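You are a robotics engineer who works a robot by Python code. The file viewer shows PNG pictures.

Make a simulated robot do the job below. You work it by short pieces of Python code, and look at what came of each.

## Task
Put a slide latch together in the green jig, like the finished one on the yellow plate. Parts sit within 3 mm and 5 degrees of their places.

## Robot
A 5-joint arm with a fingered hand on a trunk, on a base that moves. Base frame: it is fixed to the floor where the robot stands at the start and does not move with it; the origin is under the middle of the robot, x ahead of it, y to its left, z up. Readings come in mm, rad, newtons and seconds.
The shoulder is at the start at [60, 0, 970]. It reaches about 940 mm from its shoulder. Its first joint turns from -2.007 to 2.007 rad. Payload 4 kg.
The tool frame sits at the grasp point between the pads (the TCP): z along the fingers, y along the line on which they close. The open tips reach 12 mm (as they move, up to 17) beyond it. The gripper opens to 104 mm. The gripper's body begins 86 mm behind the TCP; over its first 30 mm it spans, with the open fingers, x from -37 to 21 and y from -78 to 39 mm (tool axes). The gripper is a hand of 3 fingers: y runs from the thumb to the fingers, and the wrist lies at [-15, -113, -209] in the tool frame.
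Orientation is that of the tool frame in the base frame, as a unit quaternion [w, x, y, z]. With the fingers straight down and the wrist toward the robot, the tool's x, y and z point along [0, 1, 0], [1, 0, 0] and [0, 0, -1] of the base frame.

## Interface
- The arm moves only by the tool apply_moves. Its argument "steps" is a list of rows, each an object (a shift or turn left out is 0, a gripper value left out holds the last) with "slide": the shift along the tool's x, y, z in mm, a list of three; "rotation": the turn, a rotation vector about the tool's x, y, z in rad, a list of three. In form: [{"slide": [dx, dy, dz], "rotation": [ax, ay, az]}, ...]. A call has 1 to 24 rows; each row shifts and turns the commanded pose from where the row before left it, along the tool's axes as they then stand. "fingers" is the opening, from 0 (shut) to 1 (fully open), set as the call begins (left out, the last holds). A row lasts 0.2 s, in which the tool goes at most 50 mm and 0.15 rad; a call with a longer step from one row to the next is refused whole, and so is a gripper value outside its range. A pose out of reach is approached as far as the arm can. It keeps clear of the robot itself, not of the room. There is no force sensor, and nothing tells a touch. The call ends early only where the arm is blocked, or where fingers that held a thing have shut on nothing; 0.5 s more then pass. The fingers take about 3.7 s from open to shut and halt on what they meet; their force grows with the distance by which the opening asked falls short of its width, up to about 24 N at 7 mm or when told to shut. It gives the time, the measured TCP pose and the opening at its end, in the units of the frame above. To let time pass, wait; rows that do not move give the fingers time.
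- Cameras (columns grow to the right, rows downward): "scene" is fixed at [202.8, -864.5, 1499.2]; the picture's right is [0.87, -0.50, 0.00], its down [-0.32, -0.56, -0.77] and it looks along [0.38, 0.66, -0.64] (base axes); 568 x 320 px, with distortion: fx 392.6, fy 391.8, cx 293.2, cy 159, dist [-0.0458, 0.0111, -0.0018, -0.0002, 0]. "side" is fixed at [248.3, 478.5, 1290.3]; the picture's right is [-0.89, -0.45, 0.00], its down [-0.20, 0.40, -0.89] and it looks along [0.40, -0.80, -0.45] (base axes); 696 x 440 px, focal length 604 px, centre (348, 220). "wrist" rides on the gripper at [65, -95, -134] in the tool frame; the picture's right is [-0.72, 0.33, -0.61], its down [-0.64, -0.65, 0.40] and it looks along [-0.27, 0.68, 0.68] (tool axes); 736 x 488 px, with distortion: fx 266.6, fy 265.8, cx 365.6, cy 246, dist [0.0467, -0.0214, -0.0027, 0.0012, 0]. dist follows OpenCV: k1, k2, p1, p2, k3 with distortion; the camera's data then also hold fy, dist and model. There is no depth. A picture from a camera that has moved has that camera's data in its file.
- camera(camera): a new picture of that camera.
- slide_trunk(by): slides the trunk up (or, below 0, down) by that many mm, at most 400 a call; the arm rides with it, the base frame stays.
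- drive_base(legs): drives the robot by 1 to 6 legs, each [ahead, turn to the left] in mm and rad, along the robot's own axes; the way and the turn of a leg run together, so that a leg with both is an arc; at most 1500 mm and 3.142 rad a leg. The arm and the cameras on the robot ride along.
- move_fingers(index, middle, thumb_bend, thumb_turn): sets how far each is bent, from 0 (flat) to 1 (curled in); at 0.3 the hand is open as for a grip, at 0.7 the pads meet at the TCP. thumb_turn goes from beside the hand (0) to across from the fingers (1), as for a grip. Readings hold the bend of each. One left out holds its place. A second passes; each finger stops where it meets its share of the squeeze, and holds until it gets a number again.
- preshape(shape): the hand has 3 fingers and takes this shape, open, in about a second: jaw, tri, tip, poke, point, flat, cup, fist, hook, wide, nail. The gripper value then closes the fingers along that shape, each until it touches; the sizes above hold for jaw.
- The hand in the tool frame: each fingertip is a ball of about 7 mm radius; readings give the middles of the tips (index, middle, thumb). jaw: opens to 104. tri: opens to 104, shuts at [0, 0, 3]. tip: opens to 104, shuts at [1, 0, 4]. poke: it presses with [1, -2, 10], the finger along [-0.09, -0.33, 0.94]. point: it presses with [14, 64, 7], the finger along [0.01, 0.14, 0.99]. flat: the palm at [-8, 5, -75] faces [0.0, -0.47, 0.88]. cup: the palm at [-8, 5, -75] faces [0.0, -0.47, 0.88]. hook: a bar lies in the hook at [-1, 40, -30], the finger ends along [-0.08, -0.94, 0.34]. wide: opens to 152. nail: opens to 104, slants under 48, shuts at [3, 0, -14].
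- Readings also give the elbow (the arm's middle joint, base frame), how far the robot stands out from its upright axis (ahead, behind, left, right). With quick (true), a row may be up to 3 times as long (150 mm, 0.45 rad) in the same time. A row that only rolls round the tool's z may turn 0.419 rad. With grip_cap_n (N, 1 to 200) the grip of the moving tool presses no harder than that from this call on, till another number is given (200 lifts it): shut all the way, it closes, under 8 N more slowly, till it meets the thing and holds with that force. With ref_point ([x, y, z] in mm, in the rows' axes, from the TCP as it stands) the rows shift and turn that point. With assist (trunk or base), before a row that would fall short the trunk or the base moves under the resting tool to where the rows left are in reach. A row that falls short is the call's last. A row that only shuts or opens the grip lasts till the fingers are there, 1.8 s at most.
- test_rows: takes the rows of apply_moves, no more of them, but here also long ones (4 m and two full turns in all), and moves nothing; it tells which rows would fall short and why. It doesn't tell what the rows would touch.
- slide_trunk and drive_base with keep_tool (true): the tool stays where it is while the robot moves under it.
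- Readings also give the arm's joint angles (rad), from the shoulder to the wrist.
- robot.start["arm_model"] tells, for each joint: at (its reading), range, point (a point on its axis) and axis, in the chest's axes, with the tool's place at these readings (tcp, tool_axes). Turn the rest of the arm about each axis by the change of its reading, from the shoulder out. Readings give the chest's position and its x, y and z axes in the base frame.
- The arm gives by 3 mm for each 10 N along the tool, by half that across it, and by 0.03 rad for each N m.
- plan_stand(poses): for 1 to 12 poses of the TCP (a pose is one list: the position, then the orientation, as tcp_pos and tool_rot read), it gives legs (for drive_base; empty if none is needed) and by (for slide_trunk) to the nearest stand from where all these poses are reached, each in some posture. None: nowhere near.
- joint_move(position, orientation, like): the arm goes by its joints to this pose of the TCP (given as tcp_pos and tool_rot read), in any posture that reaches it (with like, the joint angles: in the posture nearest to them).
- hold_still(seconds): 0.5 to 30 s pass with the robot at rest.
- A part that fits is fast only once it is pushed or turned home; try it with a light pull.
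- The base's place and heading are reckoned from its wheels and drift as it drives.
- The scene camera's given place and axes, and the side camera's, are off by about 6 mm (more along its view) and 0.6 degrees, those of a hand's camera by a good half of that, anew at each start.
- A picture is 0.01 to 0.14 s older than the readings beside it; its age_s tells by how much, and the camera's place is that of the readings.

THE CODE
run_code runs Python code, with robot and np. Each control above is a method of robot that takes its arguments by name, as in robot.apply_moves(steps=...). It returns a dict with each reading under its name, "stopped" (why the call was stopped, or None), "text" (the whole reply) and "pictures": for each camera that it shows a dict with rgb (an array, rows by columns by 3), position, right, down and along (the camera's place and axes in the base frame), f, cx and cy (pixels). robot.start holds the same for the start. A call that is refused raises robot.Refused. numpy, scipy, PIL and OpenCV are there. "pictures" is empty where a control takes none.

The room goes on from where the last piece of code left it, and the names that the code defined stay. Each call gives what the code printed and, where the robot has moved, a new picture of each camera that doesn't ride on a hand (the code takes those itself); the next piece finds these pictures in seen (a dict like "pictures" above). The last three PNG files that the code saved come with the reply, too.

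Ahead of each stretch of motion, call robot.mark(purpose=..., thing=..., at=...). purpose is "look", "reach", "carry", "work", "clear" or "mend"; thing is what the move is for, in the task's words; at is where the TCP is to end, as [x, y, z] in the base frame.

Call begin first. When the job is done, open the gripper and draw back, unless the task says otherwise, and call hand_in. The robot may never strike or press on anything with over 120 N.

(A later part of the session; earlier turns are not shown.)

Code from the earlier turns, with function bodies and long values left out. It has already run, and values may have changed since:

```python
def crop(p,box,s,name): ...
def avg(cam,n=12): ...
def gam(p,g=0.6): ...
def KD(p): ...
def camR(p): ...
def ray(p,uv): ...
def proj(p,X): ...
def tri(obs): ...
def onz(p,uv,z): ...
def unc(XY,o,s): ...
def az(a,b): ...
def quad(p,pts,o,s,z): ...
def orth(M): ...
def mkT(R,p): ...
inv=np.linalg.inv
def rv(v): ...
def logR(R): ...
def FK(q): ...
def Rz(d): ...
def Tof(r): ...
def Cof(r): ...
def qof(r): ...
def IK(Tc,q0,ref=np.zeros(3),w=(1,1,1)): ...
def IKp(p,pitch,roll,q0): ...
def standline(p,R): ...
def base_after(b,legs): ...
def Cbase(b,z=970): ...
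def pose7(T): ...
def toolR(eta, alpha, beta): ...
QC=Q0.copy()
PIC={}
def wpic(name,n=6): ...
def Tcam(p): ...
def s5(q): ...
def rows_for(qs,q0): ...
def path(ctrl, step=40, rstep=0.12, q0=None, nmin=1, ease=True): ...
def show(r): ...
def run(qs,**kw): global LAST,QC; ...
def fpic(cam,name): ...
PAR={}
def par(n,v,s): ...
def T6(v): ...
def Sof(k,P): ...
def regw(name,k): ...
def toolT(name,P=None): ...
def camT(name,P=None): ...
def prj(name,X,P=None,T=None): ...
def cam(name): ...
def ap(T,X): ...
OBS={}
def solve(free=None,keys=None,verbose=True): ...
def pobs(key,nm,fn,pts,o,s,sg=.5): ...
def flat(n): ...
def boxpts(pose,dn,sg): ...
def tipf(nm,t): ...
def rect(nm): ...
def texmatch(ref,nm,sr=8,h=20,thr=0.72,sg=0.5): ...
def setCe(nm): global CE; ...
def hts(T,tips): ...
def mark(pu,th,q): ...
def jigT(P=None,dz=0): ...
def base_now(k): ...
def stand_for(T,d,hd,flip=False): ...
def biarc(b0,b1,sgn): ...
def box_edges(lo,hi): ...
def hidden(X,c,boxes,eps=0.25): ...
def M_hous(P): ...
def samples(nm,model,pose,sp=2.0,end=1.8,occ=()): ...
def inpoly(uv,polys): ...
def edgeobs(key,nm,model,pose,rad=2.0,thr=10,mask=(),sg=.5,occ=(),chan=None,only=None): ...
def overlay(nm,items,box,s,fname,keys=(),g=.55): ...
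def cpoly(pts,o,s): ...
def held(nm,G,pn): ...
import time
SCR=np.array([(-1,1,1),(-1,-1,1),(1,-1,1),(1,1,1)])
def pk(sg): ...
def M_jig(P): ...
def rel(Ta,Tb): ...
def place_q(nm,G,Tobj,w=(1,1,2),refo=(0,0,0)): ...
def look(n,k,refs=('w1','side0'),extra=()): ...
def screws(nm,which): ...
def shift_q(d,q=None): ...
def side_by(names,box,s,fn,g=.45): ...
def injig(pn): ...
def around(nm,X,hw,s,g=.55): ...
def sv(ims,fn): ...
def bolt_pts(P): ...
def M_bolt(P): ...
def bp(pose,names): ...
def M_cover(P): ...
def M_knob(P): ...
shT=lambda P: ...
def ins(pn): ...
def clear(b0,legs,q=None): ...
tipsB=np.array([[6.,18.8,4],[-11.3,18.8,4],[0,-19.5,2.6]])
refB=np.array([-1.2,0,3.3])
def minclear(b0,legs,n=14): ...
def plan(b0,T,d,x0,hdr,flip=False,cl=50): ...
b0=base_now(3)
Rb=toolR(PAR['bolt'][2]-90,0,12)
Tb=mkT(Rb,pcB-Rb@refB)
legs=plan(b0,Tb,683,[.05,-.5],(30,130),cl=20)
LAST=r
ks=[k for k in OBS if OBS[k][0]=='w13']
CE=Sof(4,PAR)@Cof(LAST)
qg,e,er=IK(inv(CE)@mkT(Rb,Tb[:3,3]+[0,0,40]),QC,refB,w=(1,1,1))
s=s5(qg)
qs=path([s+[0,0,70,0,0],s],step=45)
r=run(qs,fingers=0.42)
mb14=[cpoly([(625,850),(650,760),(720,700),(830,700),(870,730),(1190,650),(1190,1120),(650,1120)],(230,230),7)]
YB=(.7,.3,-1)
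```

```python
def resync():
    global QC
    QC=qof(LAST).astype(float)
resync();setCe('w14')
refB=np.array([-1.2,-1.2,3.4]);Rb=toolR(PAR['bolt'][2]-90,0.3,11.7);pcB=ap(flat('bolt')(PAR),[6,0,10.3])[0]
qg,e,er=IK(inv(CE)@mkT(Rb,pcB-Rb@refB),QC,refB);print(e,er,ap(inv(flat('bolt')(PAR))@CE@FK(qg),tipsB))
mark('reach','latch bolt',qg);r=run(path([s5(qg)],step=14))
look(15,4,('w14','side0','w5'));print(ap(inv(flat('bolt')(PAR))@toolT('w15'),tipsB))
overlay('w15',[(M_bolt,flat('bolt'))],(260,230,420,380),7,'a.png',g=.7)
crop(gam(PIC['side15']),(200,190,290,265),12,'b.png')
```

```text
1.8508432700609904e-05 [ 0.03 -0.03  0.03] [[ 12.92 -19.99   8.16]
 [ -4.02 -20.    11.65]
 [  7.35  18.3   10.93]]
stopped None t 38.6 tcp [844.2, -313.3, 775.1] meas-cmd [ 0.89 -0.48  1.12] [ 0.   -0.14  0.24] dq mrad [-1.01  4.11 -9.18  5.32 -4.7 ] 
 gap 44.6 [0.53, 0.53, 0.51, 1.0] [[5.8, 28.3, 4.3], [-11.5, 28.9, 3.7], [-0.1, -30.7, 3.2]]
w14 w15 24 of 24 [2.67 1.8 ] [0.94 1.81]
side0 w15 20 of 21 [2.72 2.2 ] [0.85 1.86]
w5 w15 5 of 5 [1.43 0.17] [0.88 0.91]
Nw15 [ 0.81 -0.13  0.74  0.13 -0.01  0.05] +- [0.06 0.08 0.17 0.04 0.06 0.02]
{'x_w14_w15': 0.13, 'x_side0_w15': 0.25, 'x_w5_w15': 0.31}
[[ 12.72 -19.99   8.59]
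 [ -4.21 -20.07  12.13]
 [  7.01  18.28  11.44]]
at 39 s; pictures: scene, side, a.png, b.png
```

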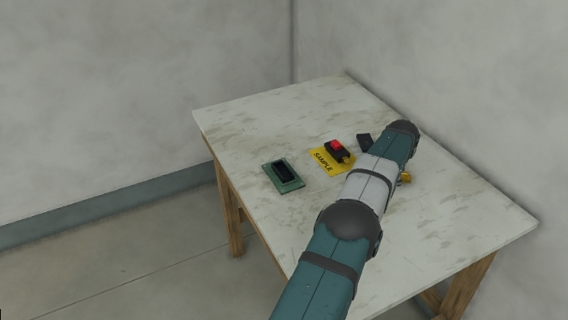

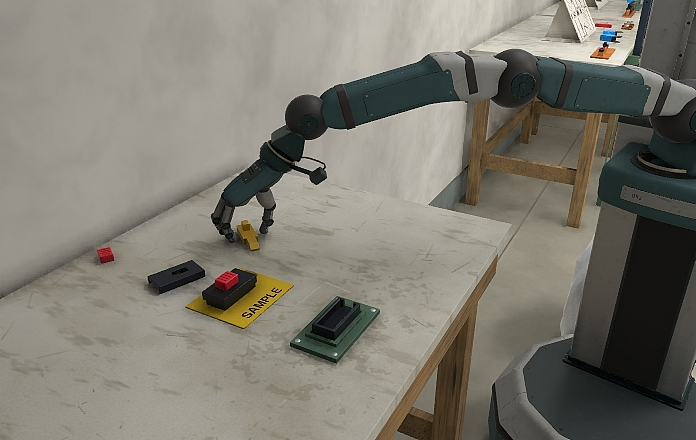

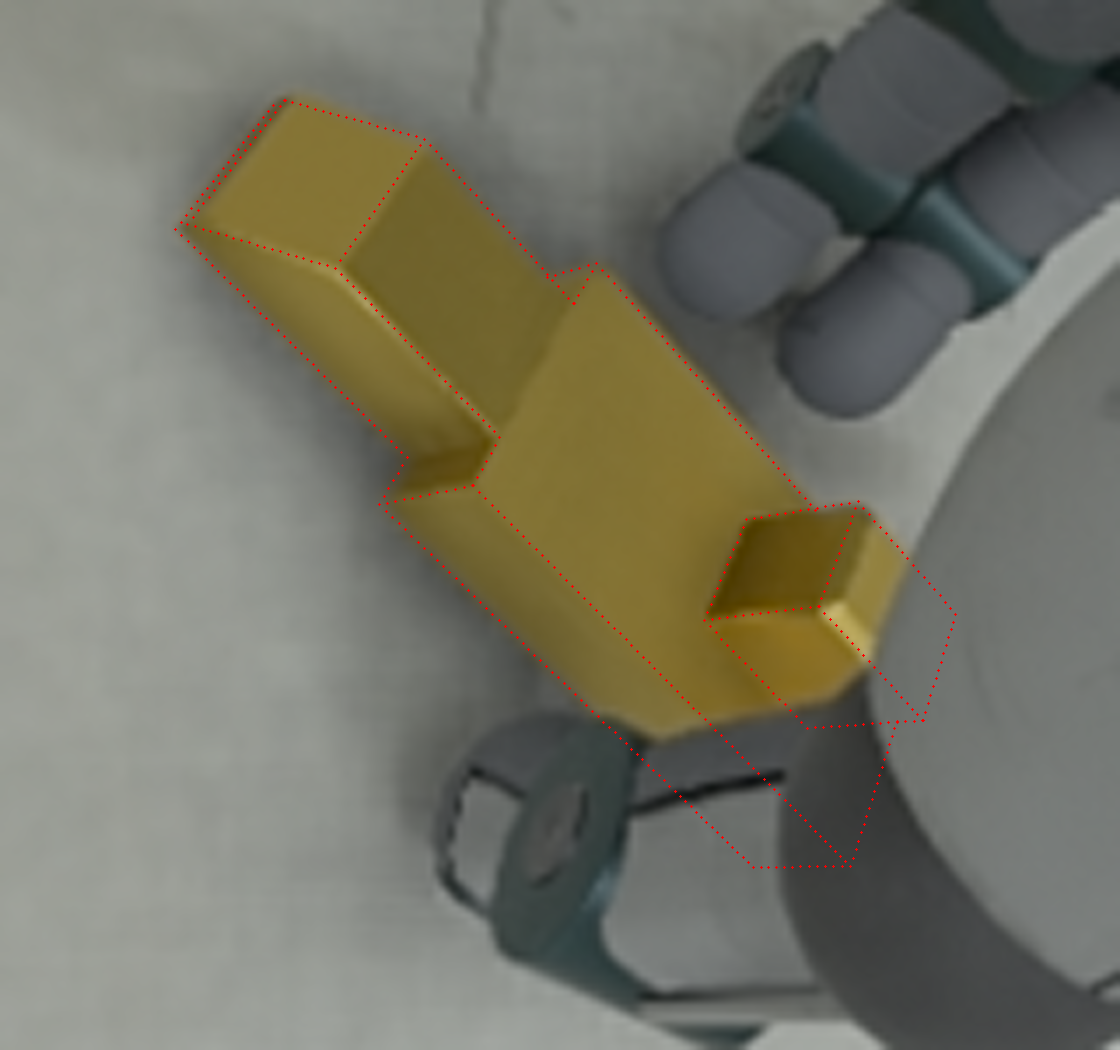

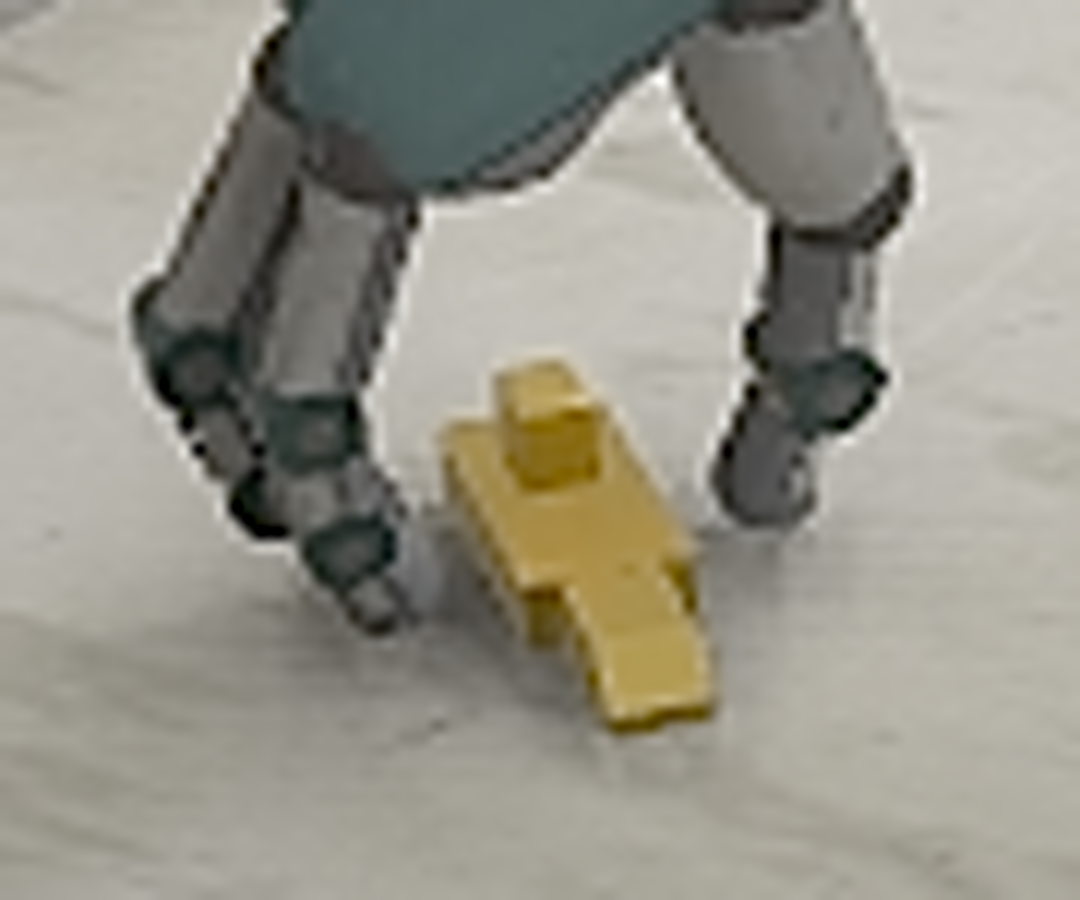

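```python
setCe('w15');qg=shift_q([0,0,-0.7])
r=run([qg]*5,fingers=0.0,grip_cap_n=10)
look(16,4,('w14','w15'));print(ap(inv(flat('bolt')(PAR))@toolT('w16'),PIC['w16']['tips']))
overlay('w16',[(M_bolt,flat('bolt'))],(260,230,420,380),7,'a.png',g=.7)
overlay('side16',[(M_bolt,flat('bolt'))],(200,190,290,265),12,'b.png')
```

```text
stopped None t 40.9 tcp [845.2, -313.1, 774.6] meas-cmd [ 2.1  -0.26  1.14] [-0.04 -0.23  0.24] dq mrad [ -1.01   6.19 -14.39   6.43  -4.7 ] 
 gap 19.4 [0.64, 0.64, 0.59, 1.0] [[6.1, 14.1, 4.5], [-12.2, 14.7, 4.5], [0.3, -22.4, 3.0]]
w14 w16 23 of 24 [1.9  0.75] [0.46 1.18]
w15 w16 24 of 24 [1.95 0.84] [0.45 1.16]
Nw16 [ 0.99 -0.18  0.63  0.03  0.02  0.08] +- [0.07 0.08 0.16 0.04 0.06 0.02]
{'x_w14_w16': 0.31, 'x_w15_w16': 0.17}
[[ 12.33 -15.89   7.96]
 [ -5.58 -16.56  11.72]
 [  6.86  20.58  10.75]]
at 41 s; pictures: scene, side, a.png, b.png
```

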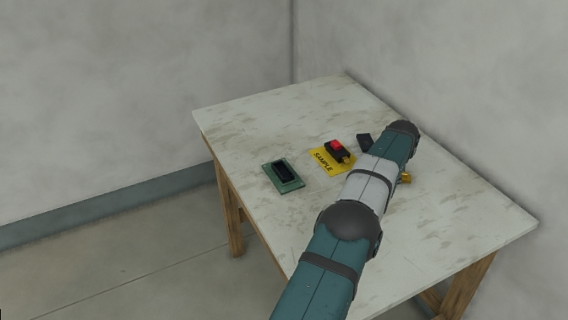

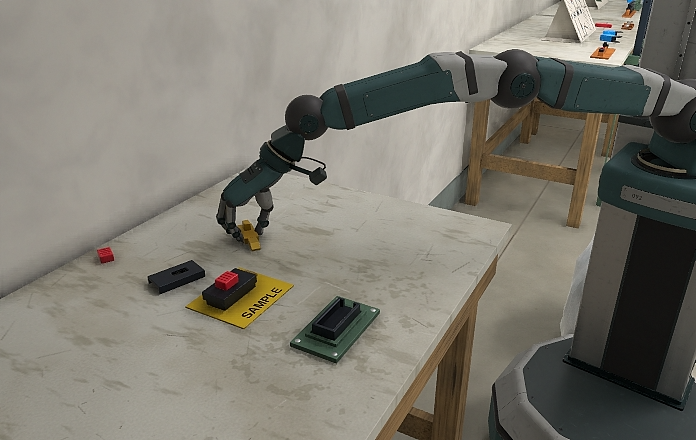

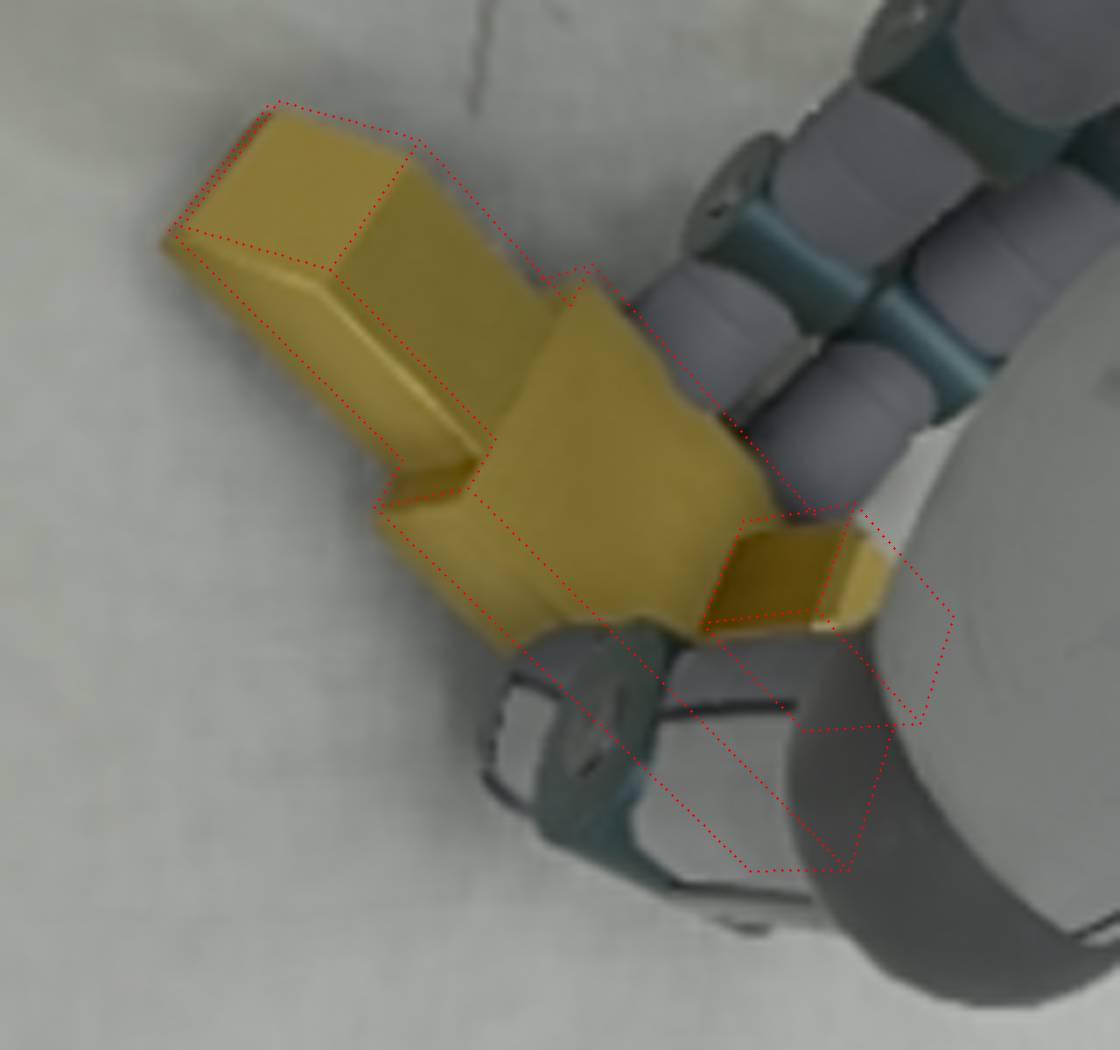

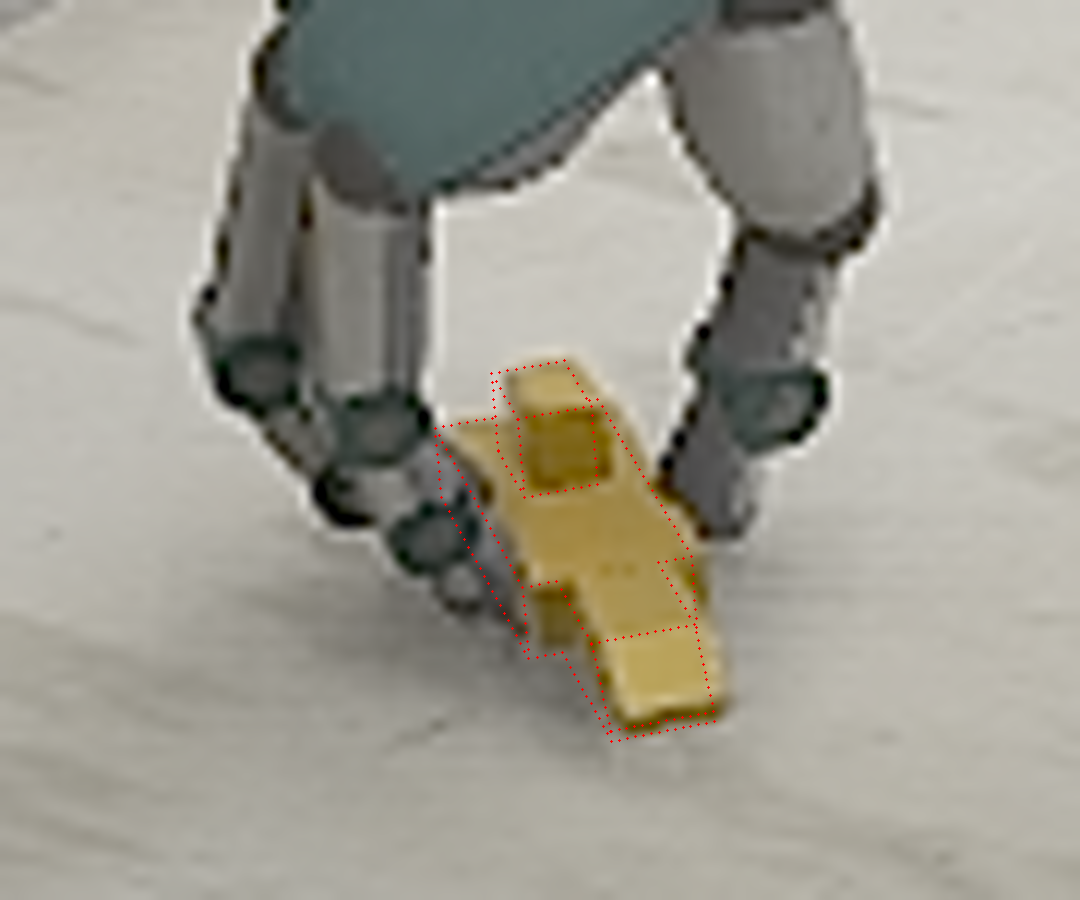

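```python
GB=inv(toolT('w16'))@flat('bolt')(PAR)@T6([0,1.9,0,0,0,0])
Tp=jigT(dz=27+45)@inv(GB);b0=base_now(4)
legs=plan(b0,Tp,608,[0,.7,1.3,-.4,1.3,-.3],(70,88),flip=True,cl=48);clear(b0,legs)
b1=base_after(b0,legs);qp,e,er=IK(inv(Cbase(b1))@Tp,np.array([1.7,.8,1.2,1.7,2.8]));print(qp,e,er)
bt=base_after(b0,legs[:1]);Tm_=Cbase(bt)@FK(qp);print(Tm_[:3,3])
setCe('w16');qg,e,er=IK(inv(CE)@Tm_,qp);print(qg,e,er)
s0=s5(QC);s=s5(qg)
qs=path([s0+[0,0,70,0,0],s0+[0,0,110,0,0],s+[0,0,90,0,0],s],step=35,rstep=0.145)
rw=rows_for(qs,QC);print(len(qs),max(np.linalg.norm(x['rotation']) for x in rw));print(np.array([np.r_[(CE@FK(q))[:3,3],q] for q in qs]))
print(robot.test_rows(steps=rows_for(qs[1::2]+[qs[-1]],QC))['text'])
```

```text
True [[-6.8, 0.6745], [383.9, -0.3834], [403.8, -0.318]]
end [ 89.71 -70.61] 77.57793940520516 clear leg/sack/wall [ 47.93  47.97 459.61] 
[1.65 0.82 1.21 1.79 2.8 ] 7.846607371779275e-07 [-0. -0. -0.]
[ 602.09 -593.43  846.34]
[0.97 0.69 1.43 1.7  2.81] 0.00031588102710225843 [-0.21  0.3   0.33]
28 0.1465695543297757
[[ 847.7  -316.6   788.04    0.78    1.24    0.58    0.66   -0.33]
 [ 844.25 -320.39  814.83    0.78    1.2     0.57    0.72   -0.29]
 [ 834.36 -331.47  836.15    0.8     1.15    0.59    0.81   -0.16]
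 [ 824.45 -342.62  847.72    0.81    1.11    0.62    0.87   -0.04]
 [ 814.55 -353.74  856.04    0.82    1.08    0.65    0.93    0.09]
 [ 804.68 -364.86  862.6     0.83    1.04    0.69    0.98    0.22]
 [ 794.82 -375.96  868.02    0.84    1.01    0.73    1.02    0.34]
 [ 784.98 -387.04  872.59    0.85    0.98    0.77    1.07    0.47]
 [ 775.15 -398.11  876.52    0.86    0.94    0.82    1.11    0.59]
 [ 765.35 -409.16  879.9     0.87    0.91    0.86    1.15    0.72]
 [ 755.56 -420.19  882.81    0.88    0.88    0.91    1.19    0.84]
 [ 745.79 -431.21  885.31    0.89    0.85    0.95    1.23    0.97]
 [ 736.03 -442.2   887.43    0.9     0.82    1.      1.26    1.09]
 [ 726.3  -453.17  889.19    0.91    0.8     1.04    1.3     1.22]
 [ 716.59 -464.12  890.6     0.92    0.77    1.08    1.34    1.34]
 [ 706.91 -475.04  891.66    0.92    0.75    1.11    1.38    1.47]
 [ 697.24 -485.94  892.37    0.93    0.73    1.15    1.42    1.59]
 [ 687.6  -496.81  892.7     0.94    0.71    1.18    1.46    1.71]
 [ 677.99 -507.65  892.64    0.94    0.69    1.21    1.49    1.84]
 [ 668.41 -518.46  892.13    0.95    0.68    1.24    1.53    1.96]
 [ 658.86 -529.23  891.13    0.95    0.67    1.27    1.57    2.08]
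 [ 649.34 -539.98  889.53    0.95    0.66    1.29    1.6     2.21]
 [ 639.86 -550.68  887.18    0.96    0.65    1.32    1.64    2.33]
 [ 630.41 -561.34  883.83    0.96    0.65    1.34    1.67    2.45]
 [ 621.01 -571.97  878.98    0.96    0.65    1.36    1.69    2.57]
 [ 611.66 -582.54  871.35    0.96    0.66    1.39    1.71    2.69]
 [ 604.23 -590.96  859.3     0.97    0.67    1.41    1.72    2.79]
 [ 602.09 -593.43  846.34    0.97    0.69    1.43    1.7     2.81]]
every row is in reach
fingertips at the last pose, as now bent (base frame): [[594.0, -606.0, 842.0], [583.0, -594.0, 845.0], [618.0, -579.0, 844.0]]
at 41 s; pictures: scene, side
```

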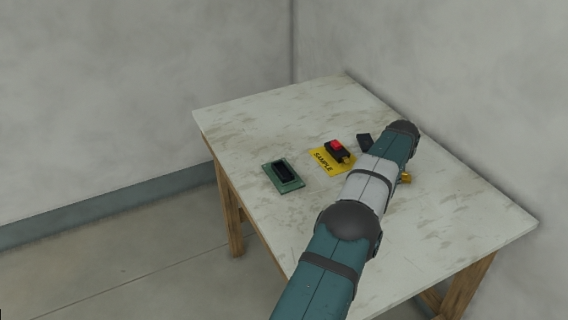

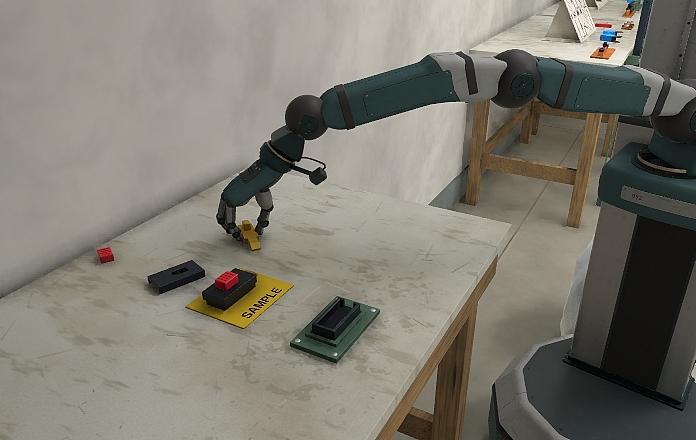

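```python
mark('carry','latch bolt',qg);QF=qg.copy()
q1_=IKp(s5(qs[2])[:3]+[0,0,0],s5(qs[1])[3],qs[1][4],QC)[0]
r=run(path([s0+[0,0,50,0,0],s5(q1_)],step=22))
look(17,4,('w14','side0'))
par('g17',np.zeros(6),[3,3,3,5,5,5])
mb=[cpoly([(470,760),(500,645),(640,605),(700,625),(870,610),(900,520),(1120,240),(1120,1050),(500,1050)],(260,230),7),cpoly([(615,305),(770,540),(860,510),(700,250)],(260,230),7)]
def fitbolt(n,G,pn,side=True,its=(3,2,1.5)):
    nm='w%d'%n;ks=['e_b%d'%n,'e_bg%d'%n]+(['e_bs%d'%n] if side else [])
    for rad in its:
        edgeobs(ks[0],nm,M_bolt,held(nm,G,pn),mask=mb,thr=10,chan=YB,rad=rad);edgeobs(ks[1],nm,M_bolt,held(nm,G,pn),mask=mb,thr=12,rad=min(rad,2))
        if side: edgeobs(ks[2],'side%d'%n,M_bolt,held(nm,G,pn),thr=30,chan=YB,rad=min(rad,1.5),sg=.7)
        solve([pn],ks,verbose=rad==its[-1])
fitbolt(17,GB,'g17')
overlay('w17',[(M_bolt,held('w17',GB,'g17'))],(260,230,420,380),7,'a.png',['e_b17'],g=.7)
c=prj('side17',toolT('w17')[:3,3])[0].astype(int);overlay('side17',[(M_bolt,held('w17',GB,'g17'))],(c[0]-35,c[1]-30,c[0]+35,c[1]+30),14,'b.png',['e_bs17'])
```

```text
stopped None t 42.5 tcp [831.7, -326.5, 832.9] meas-cmd [ 1.44  1.34 -2.14] [-0.4   0.1   0.23] dq mrad [ -0.35  15.2  -23.44  13.54  -3.18] 
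 gap 20.2 [0.64, 0.64, 0.6, 1.0] [[6.0, 15.3, 4.2], [-12.2, 14.7, 4.5], [0.6, -20.9, 2.4]]
w14 w17 34 of 34 [ 1.19 -0.32] [0.64 0.3 ]
side0 w17 43 of 43 [ 1.32 -0.31] [0.7  0.31]
Nw17 [ 0.99 -0.71  0.38 -0.04  0.15  0.08] +- [0.09 0.07 0.16 0.04 0.05 0.02]
{'x_w14_w17': 0.1, 'x_side0_w17': 0.14}
g17 [ 0.44 -0.64 -0.01  0.11 -0.15  0.78] +- [0.12 0.16 0.2  0.35 0.32 0.23]
{'e_b17': 0.41, 'e_bg17': 0.47, 'e_bs17': 0.81}
at 43 s; pictures: scene, side, a.png, b.png
```

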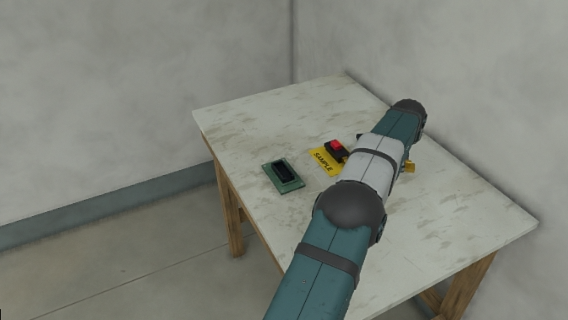

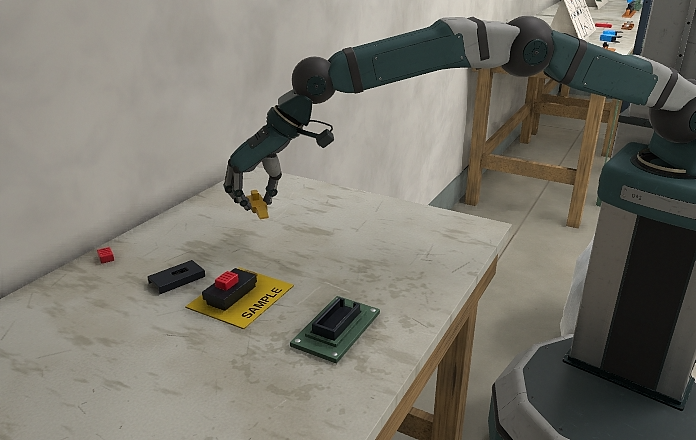

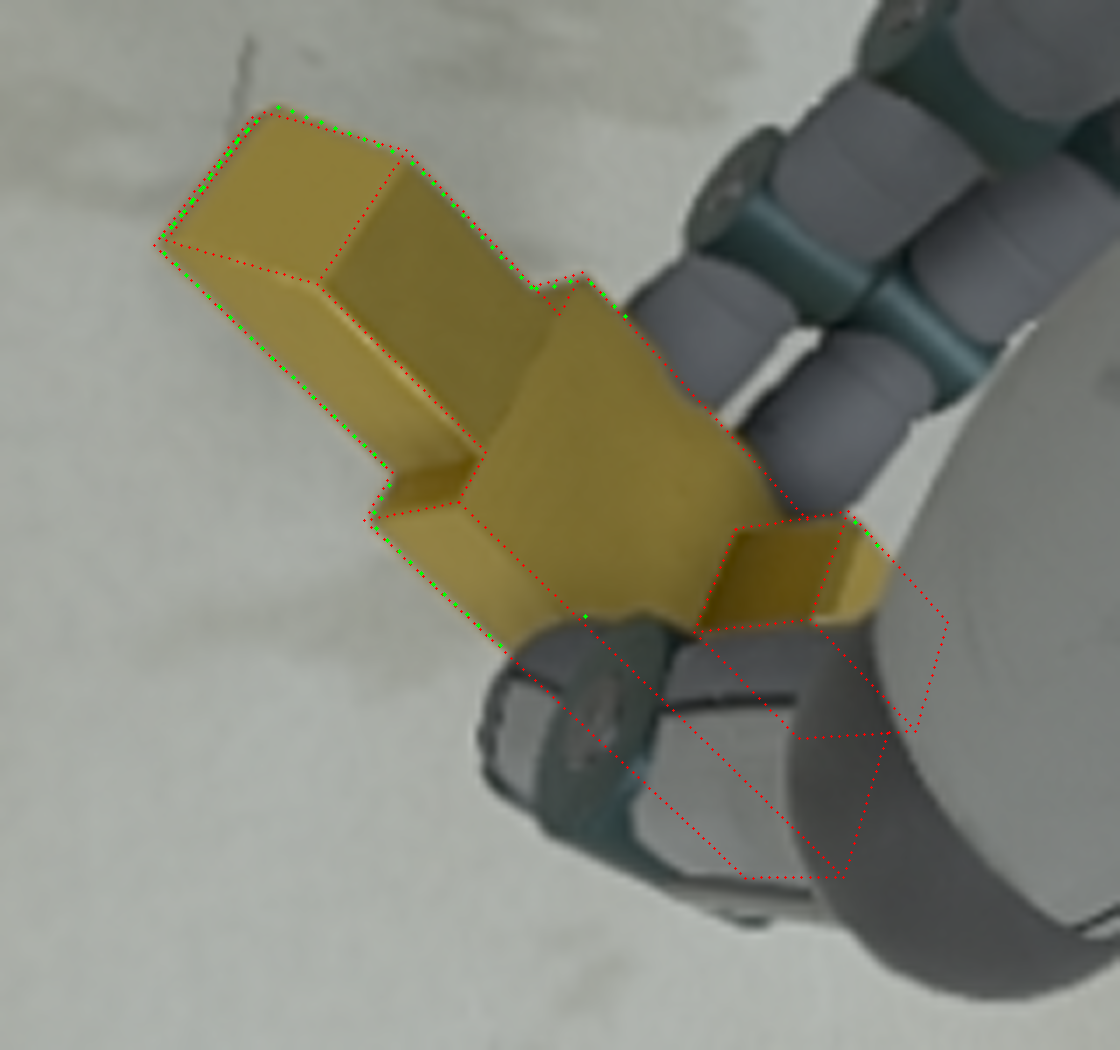

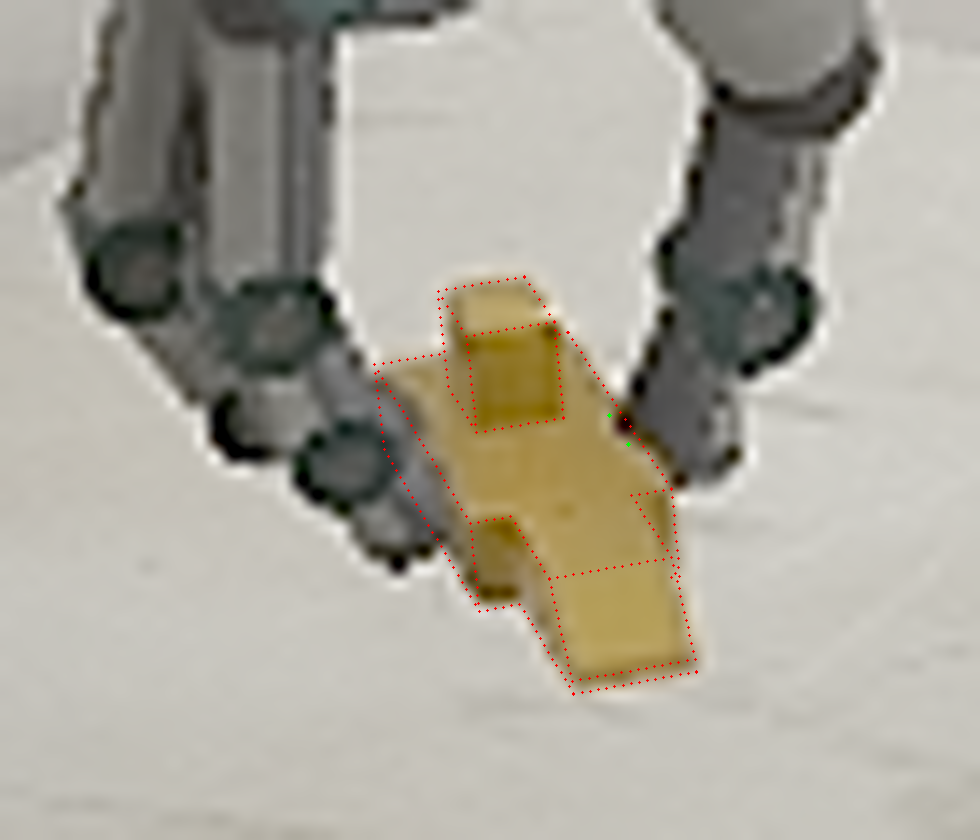

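```python
def path24(ctrl,N=24,wend=.55,step=45,rstep=.145):
    qs=path(ctrl,step=step/8,rstep=rstep/8,ease=False);w_=np.ones(N);w_[[0,-1]]=wend;t=np.cumsum(w_)/w_.sum()*len(qs)
    Qa=np.array([QC]+qs);return [np.array([np.interp(x,np.arange(len(Qa)),Qa[:,k]) for k in range(5)]) for x in t]
s0=s5(QC);s=s5(QF)
qs=path24([s0*.8+s*.2+[0,0,75,0,0],s0*.2+s*.8+[0,0,50,0,0],s])
rw=rows_for(qs,QC);mx=max(np.linalg.norm(x['rotation']) for x in rw);print(mx,np.array([(CE@FK(q))[2,3] for q in qs]))
assert mx<.15
mark('carry','latch bolt',QF);r=run(qs)
look(18,4,('w12','side0','w5'))
crop(gam(PIC['w18'],.6),(0,0,736,488),2,'b.png')
overlay('w18',[(M_bolt,held('w18',GB,'g17'))],(260,230,420,380),6,'a.png',g=.7)
```

```text
0.15868674663824536 [844.46 855.86 864.29 870.77 875.83 879.78 882.82 885.09 886.69 887.69 888.14 888.08 887.52 886.5  885.   883.03 880.57 877.59 874.03 869.82 864.83
 858.83 851.38 846.34]
Traceback (most recent call last):
  File "code40", line 8, in <module>
    assert mx<.15
           ^^^^^^
AssertionError
at 43 s; pictures: none, as the robot has not moved
```

```python
mark('carry','latch bolt',QF);r=run(qs,quick=True)
look(18,4,('w12','side0','w5'))
crop(gam(PIC['w18'],.6),(0,0,736,488),2,'b.png')
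overlay('w18',[(M_bolt,held('w18',GB,'g17'))],(260,230,420,380),6,'a.png',g=.7)
```

```text
stopped None t 48.1 tcp [601.5, -592.2, 845.2] meas-cmd [ 1.15 -0.2  -1.12] [-0.04  0.07  0.14] dq mrad [-0.43  4.3  -5.59  4.11 -0.48] 
 gap 21.2 [0.63, 0.63, 0.59, 1.0] [[7.1, 15.1, 4.0], [-11.3, 15.3, 3.5], [0.6, -20.9, 2.4]]
w12 w18 few 1
side0 w18 7 of 7 [ 1.74 -0.51] [0.15 0.15]
w5 w18 few 3
Nw18 [-0.64  0.7  -0.39 -0.03 -0.06 -0.01] +- [0.35 0.27 0.43 0.11 0.09 0.09]
{'x_side0_w18': 0.29}
at 48 s; pictures: scene, side, b.png, a.png
```

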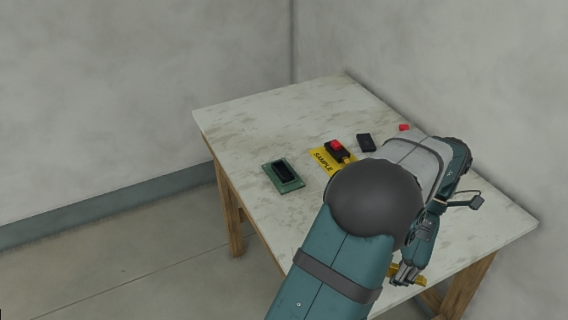

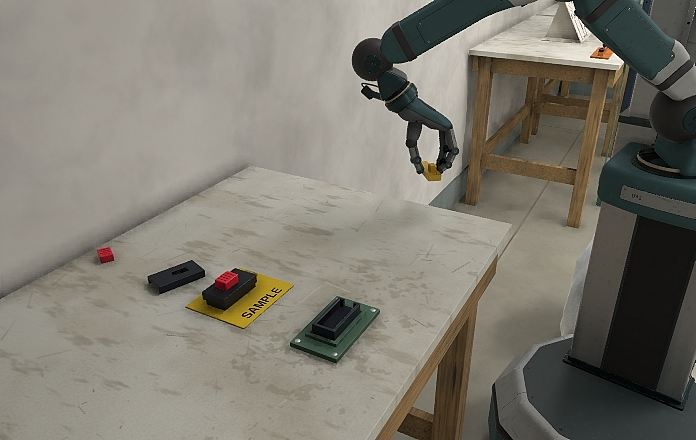

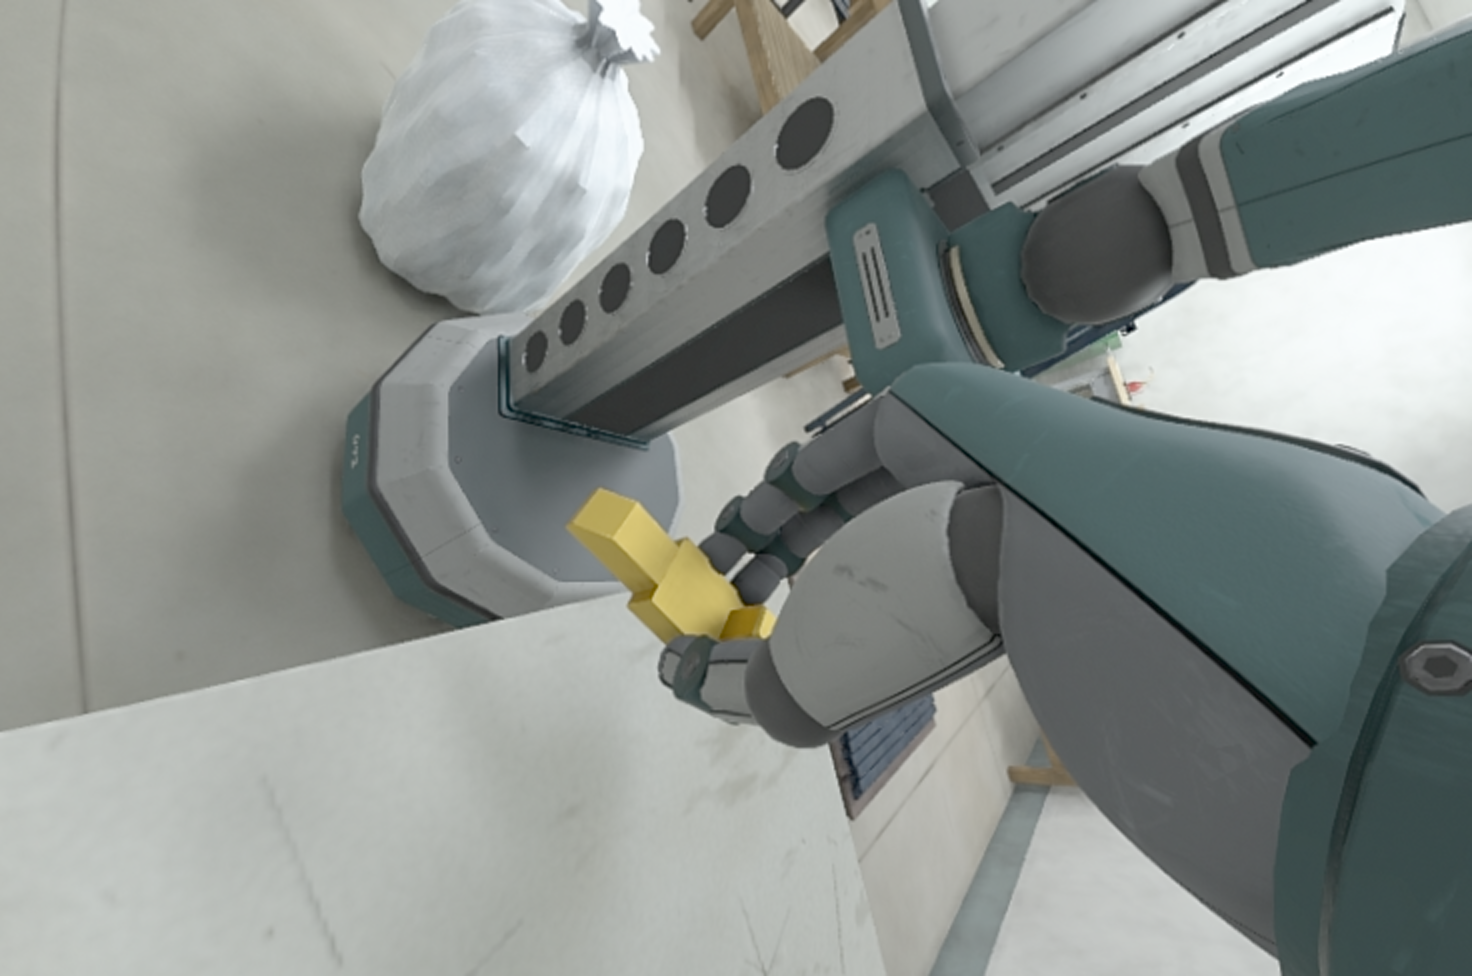

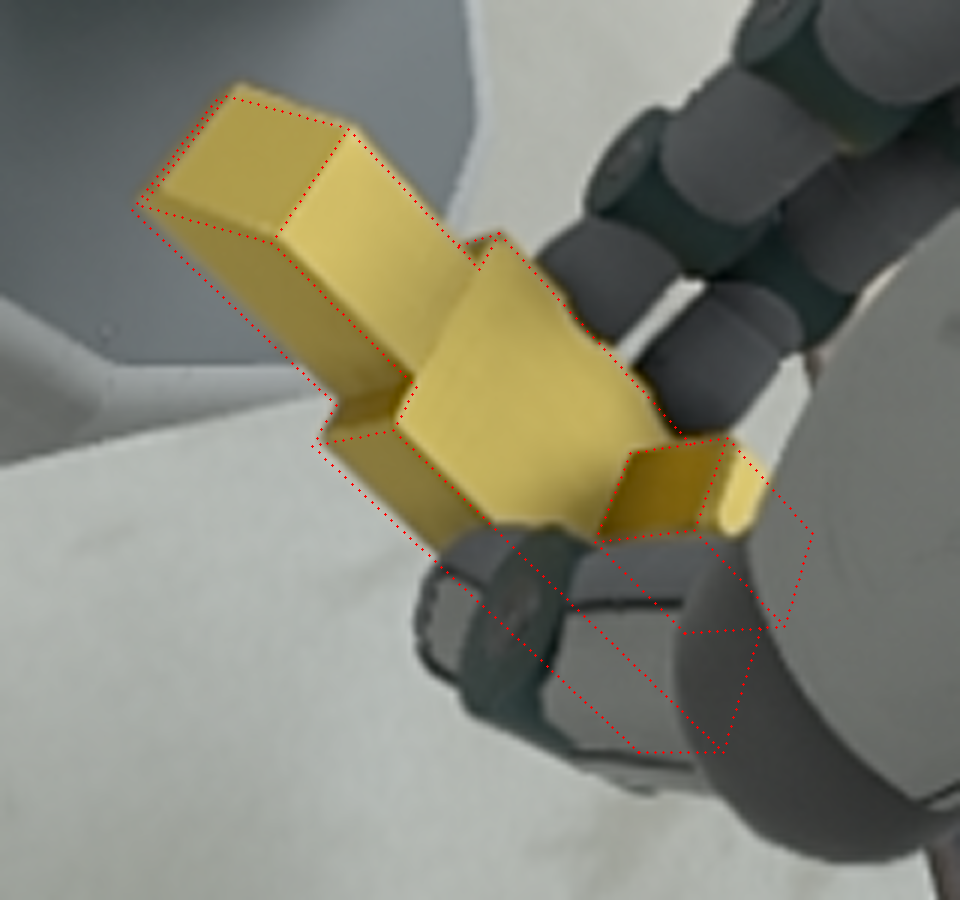

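```python
par('g18',PAR['g17'],[1,1,1,2,2,2]);fitbolt(18,GB,'g18')
G=GB@T6(PAR['g18']*[1,1,1,.5,.5,1]);Tp=jigT(dz=27+45)@inv(G)
robot.mark(purpose='carry',thing='latch bolt',at=[round(float(v)) for v in Tp[:3,3]])
r=robot.drive_base(legs=[[0.0,0.63]],keep_tool=True);LAST=r;print(r['text'])
resync();b0=base_now(4)
b1=stand_for(Tp,604,80,True);legs=biarc(b0,b1,1);print(legs);clear(b0,legs,QC)
```

```text
g18 [ 0.03 -1.31 -0.34  0.    0.61 -0.44] +- [0.11 0.16 0.2  0.26 0.27 0.2 ]
{'e_b18': 0.47, 'e_bg18': 0.45, 'e_bs18': 0.33}
t: 50.6
tcp_pos: [601.4, -592.4, 845.6]
tool_rot: [-0.044, 0.898, -0.428, -0.096]
finger_gap: 21.2
shape: jaw
bend: [0.63, 0.63, 0.59, 1.0]
fingertips: [[7.1, 15.1, 4.0], [-11.3, 15.3, 3.5], [0.6, -20.9, 2.4]]
joint angles: [1.173, 0.724, 0.0, 1.368, 0.0, 1.724, 2.801]
elbow: [411.2, -672.8, 1202.3]
trunk travel left (down, up): [-483.0, 507.0]
robot x, y, heading: [179.3, -837.0, 1.585]
stands out: [340.0, 286.0, 326.0, 599.0]
chest position: [178.3, -834.4, 969.6]
chest axes: [[-0.0152, 0.9999, 0.0], [-0.9999, -0.0152, 0.0002], [0.0002, 0.0, 1.0]]
cut short: leg 1
[[381.1819810861376, 0.29597477650541354], [381.1819810861376, -0.4737415917248985]]
end [ 95.22 -78.4 ] 79.99999999999999 clear leg/sack/wall [  0.    54.54 467.4 ] [[602.0, -593.0, 848.0], [579.0, -467.0, 848.0], [548.0, -343.0, 848.0], [507.0, -221.0, 848.0], [457.0, -103.0, 848.0], [470.0, -61.0, 848.0], [492.0, -13.0, 848.0], [519.0, 32.0, 848.0], [551.0, 74.0, 848.0]]
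at 51 s; pictures: scene, side
```

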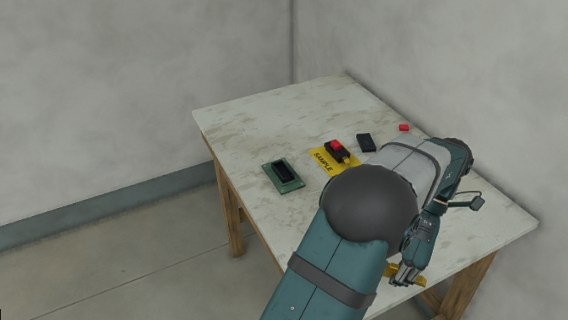

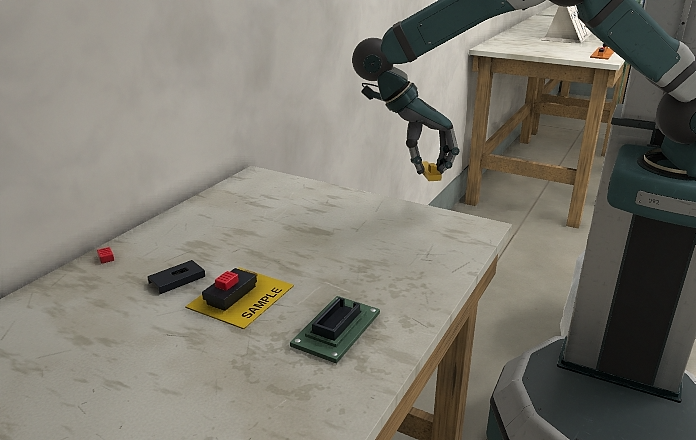

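```python
legs=plan(b0,Tp,604,[0,.4,1.3,-.4,1.3,-.3],(72,76),flip=True,cl=38);clear(b0,legs,QC)
r=robot.drive_base(legs=legs);LAST=r;print(r['stopped'],r['robot x, y, heading'],r['text'].split('\n')[-1]);resync()
wpic('w19');regw('w19',5);fpic('side','side19')
PAR['S5']=PAR['S4']+[0,-12,0]
crop(gam(PIC['w19'],.6),(0,0,736,488),2,'b.png')
```

```text
True [[0.1, 0.4091], [444.7, -0.3229], [326.6, -0.3338]]
end [ 91.18 -77.63] 75.99885324211927 clear leg/sack/wall [ 37.95  54.54 466.63] [[602.0, -593.0, 848.0], [575.0, -550.0, 848.0], [545.0, -511.0, 848.0], [510.0, -475.0, 848.0], [472.0, -443.0, 848.0], [463.0, -377.0, 848.0], [458.0, -299.0, 848.0], [460.0, -220.0, 848.0], [468.0, -141.0, 848.0], [481.0, -96.0, 848.0], [501.0, -51.0, 848.0], [525.0, -7.0, 848.0], [553.0, 35.0, 848.0]]
None [94.0, -63.1, 1.322] chest axes: [[0.2495, 0.9684, -0.0001], [-0.9684, 0.2495, 0.0002], [0.0002, 0.0, 1.0]]
at 57 s; pictures: scene, side, b.png
```

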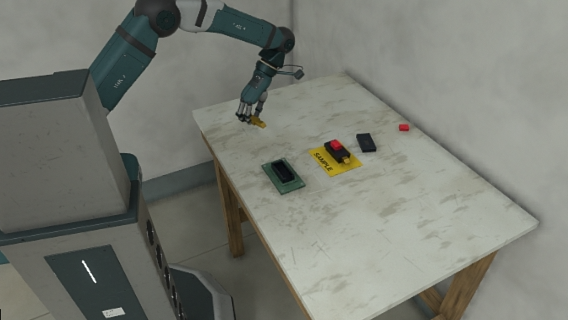

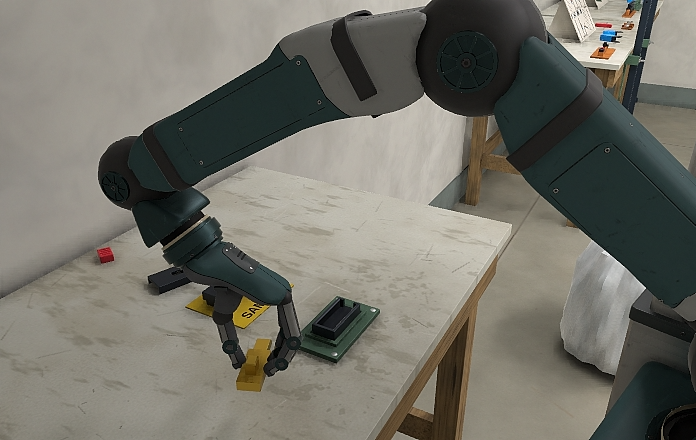

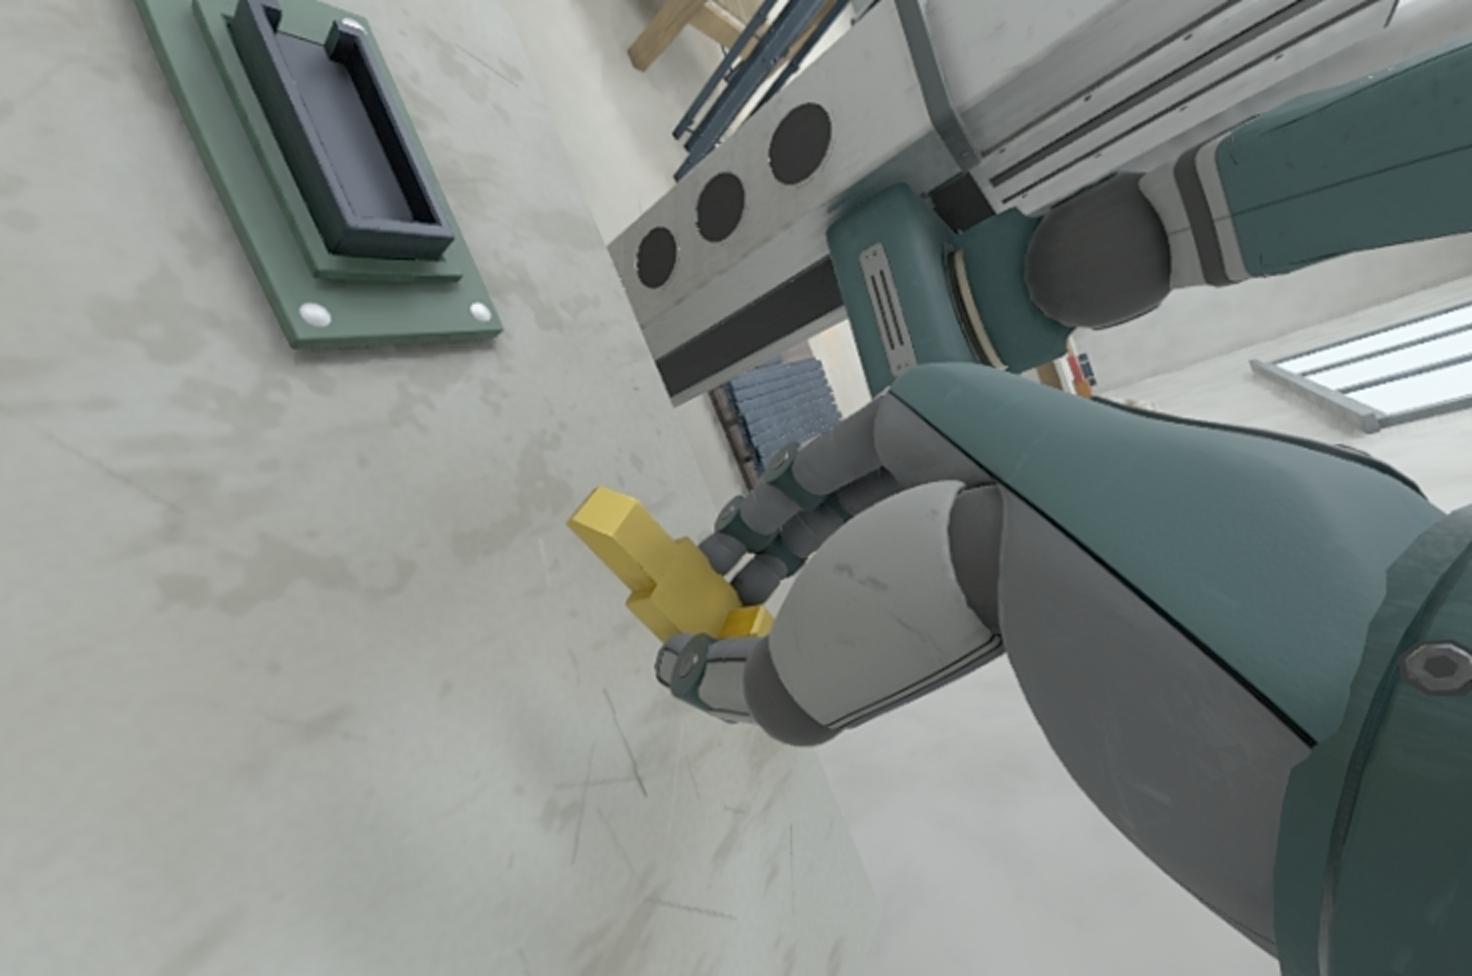

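```python
pobs('j_w19','w19',boxpts(flat('jig'),'SD',SCR[:2]),[(315,314),(480,311)],(0,0),2,.5)
ROB=False;solve(['S5','Nw19'],['j_w19']);ROB=True
for rf in ('w1','side0','w2','w6'): texmatch(rf,'w19')
solve(['S5','Nw19'],[k for k in OBS if OBS[k][0]=='w19']);screws('w19',[0,1])
par('g19',PAR['g18'],[1,1,1,2,2,2]);fitbolt(19,GB,'g19')
def M_htop(P):
    L,Wd,H=P['HD'];b=((-L/2,-Wd/2,8),(L/2,Wd/2,H));return np.array([e for e in box_edges(*b) if e[1,2]>9]),[b]
for it in range(2):
    for n,th in (('w19',12),('w12',10),('side12',18)): edgeobs('e_hj'+n,n,M_htop,injig('hj'),thr=th,rad=1.3)
    solve(['hj'],['e_hjw19','e_hjw12','e_hjside12'],verbose=False)
t0=time.time();solve(verbose=False);print(time.time()-t0,{k:PAR[k] for k in ('E','zt','hj','g19','S5','BD','BN','BP','HD')})
print(base_now(5))
overlay('w19',[(M_htop,injig('hj'))],(100,0,260,175),6,'a.png',['e_hjw19'])
overlay('side19',[(M_bolt,held('w19',GB,'g19'))],(215,325,300,400),13,'b.png',['e_bs19'])
overlay('w19',[(M_bolt,held('w19',GB,'g19'))],(270,230,400,350),8,'c.png',['e_b19'],g=.7)
G=GB@T6(PAR['g19']);qg=place_q('w19',G,injig('hj')(PAR)@T6([0,0,19+8,0,0,0]))
```

```text
S5 [  4.8  -14.65  -1.02] +- [0.98 0.66 0.48]
Nw19 [ 0.02  0.01  0.02  0.01 -0.    0.  ] +- [0.5  0.5  0.48 0.12 0.12 0.12]
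{'j_w19': 0.07}
w1 w19 27 of 27 [0.06 0.74] [0.26 0.44]
side0 w19 11 of 11 [-0.36  0.26] [0.26 0.11]
w2 w19 12 of 12 [0.22 0.67] [0.06 0.27]
w6 w19 7 of 7 [-0.16  0.41] [0.35 0.18]
S5 [  4.6  -15.09  -0.91] +- [0.67 0.51 0.12]
Nw19 [0.17 0.   0.72 0.   0.05 0.  ] +- [0.49 0.5  0.16 0.08 0.06 0.12]
{'j_w19': 0.27, 'x_w1_w19': 0.13, 'x_side0_w19': 0.15, 'x_w2_w19': 0.12, 'x_w6_w19': 0.13}
screw resid [[-0.26 -0.16]
 [-0.23 -0.21]]
g19 [ 0.45 -0.76  0.02 -0.1   1.02 -1.63] +- [0.09 0.15 0.21 0.34 0.34 0.22]
{'e_b19': 0.43, 'e_bg19': 0.46, 'e_bs19': 0.49}
15.353662252426147 {'E': array([-0.51, -1.32,  5.01,  0.  ,  0.04, -0.34]), 'zt': array([760.69]), 'hj': array([-0.1 , -0.31,  8.42,  0.65,  0.18, -0.11]), 'g19': array([ 0.27, -0.62,  0.3 ,  0.48,  1.54, -2.13]), 'S5': array([  5.03, -15.12,  -0.92]), 'BD': array([55.88, 25.79, 11.8 ]), 'BN': array([29.12, 15.62,  8.9 ,  2.17]), 'BP': array([-8.39, 16.69, 11.67, 25.19]), 'HD': array([75.39, 35.4 , 19.09])}
[101.83 -74.1    1.3 ]
ik 0.002 [-0.1  -2.3  -0.51] [1.6  0.81 1.33 1.66 2.77]
at 57 s; pictures: a.png, b.png, c.png
```

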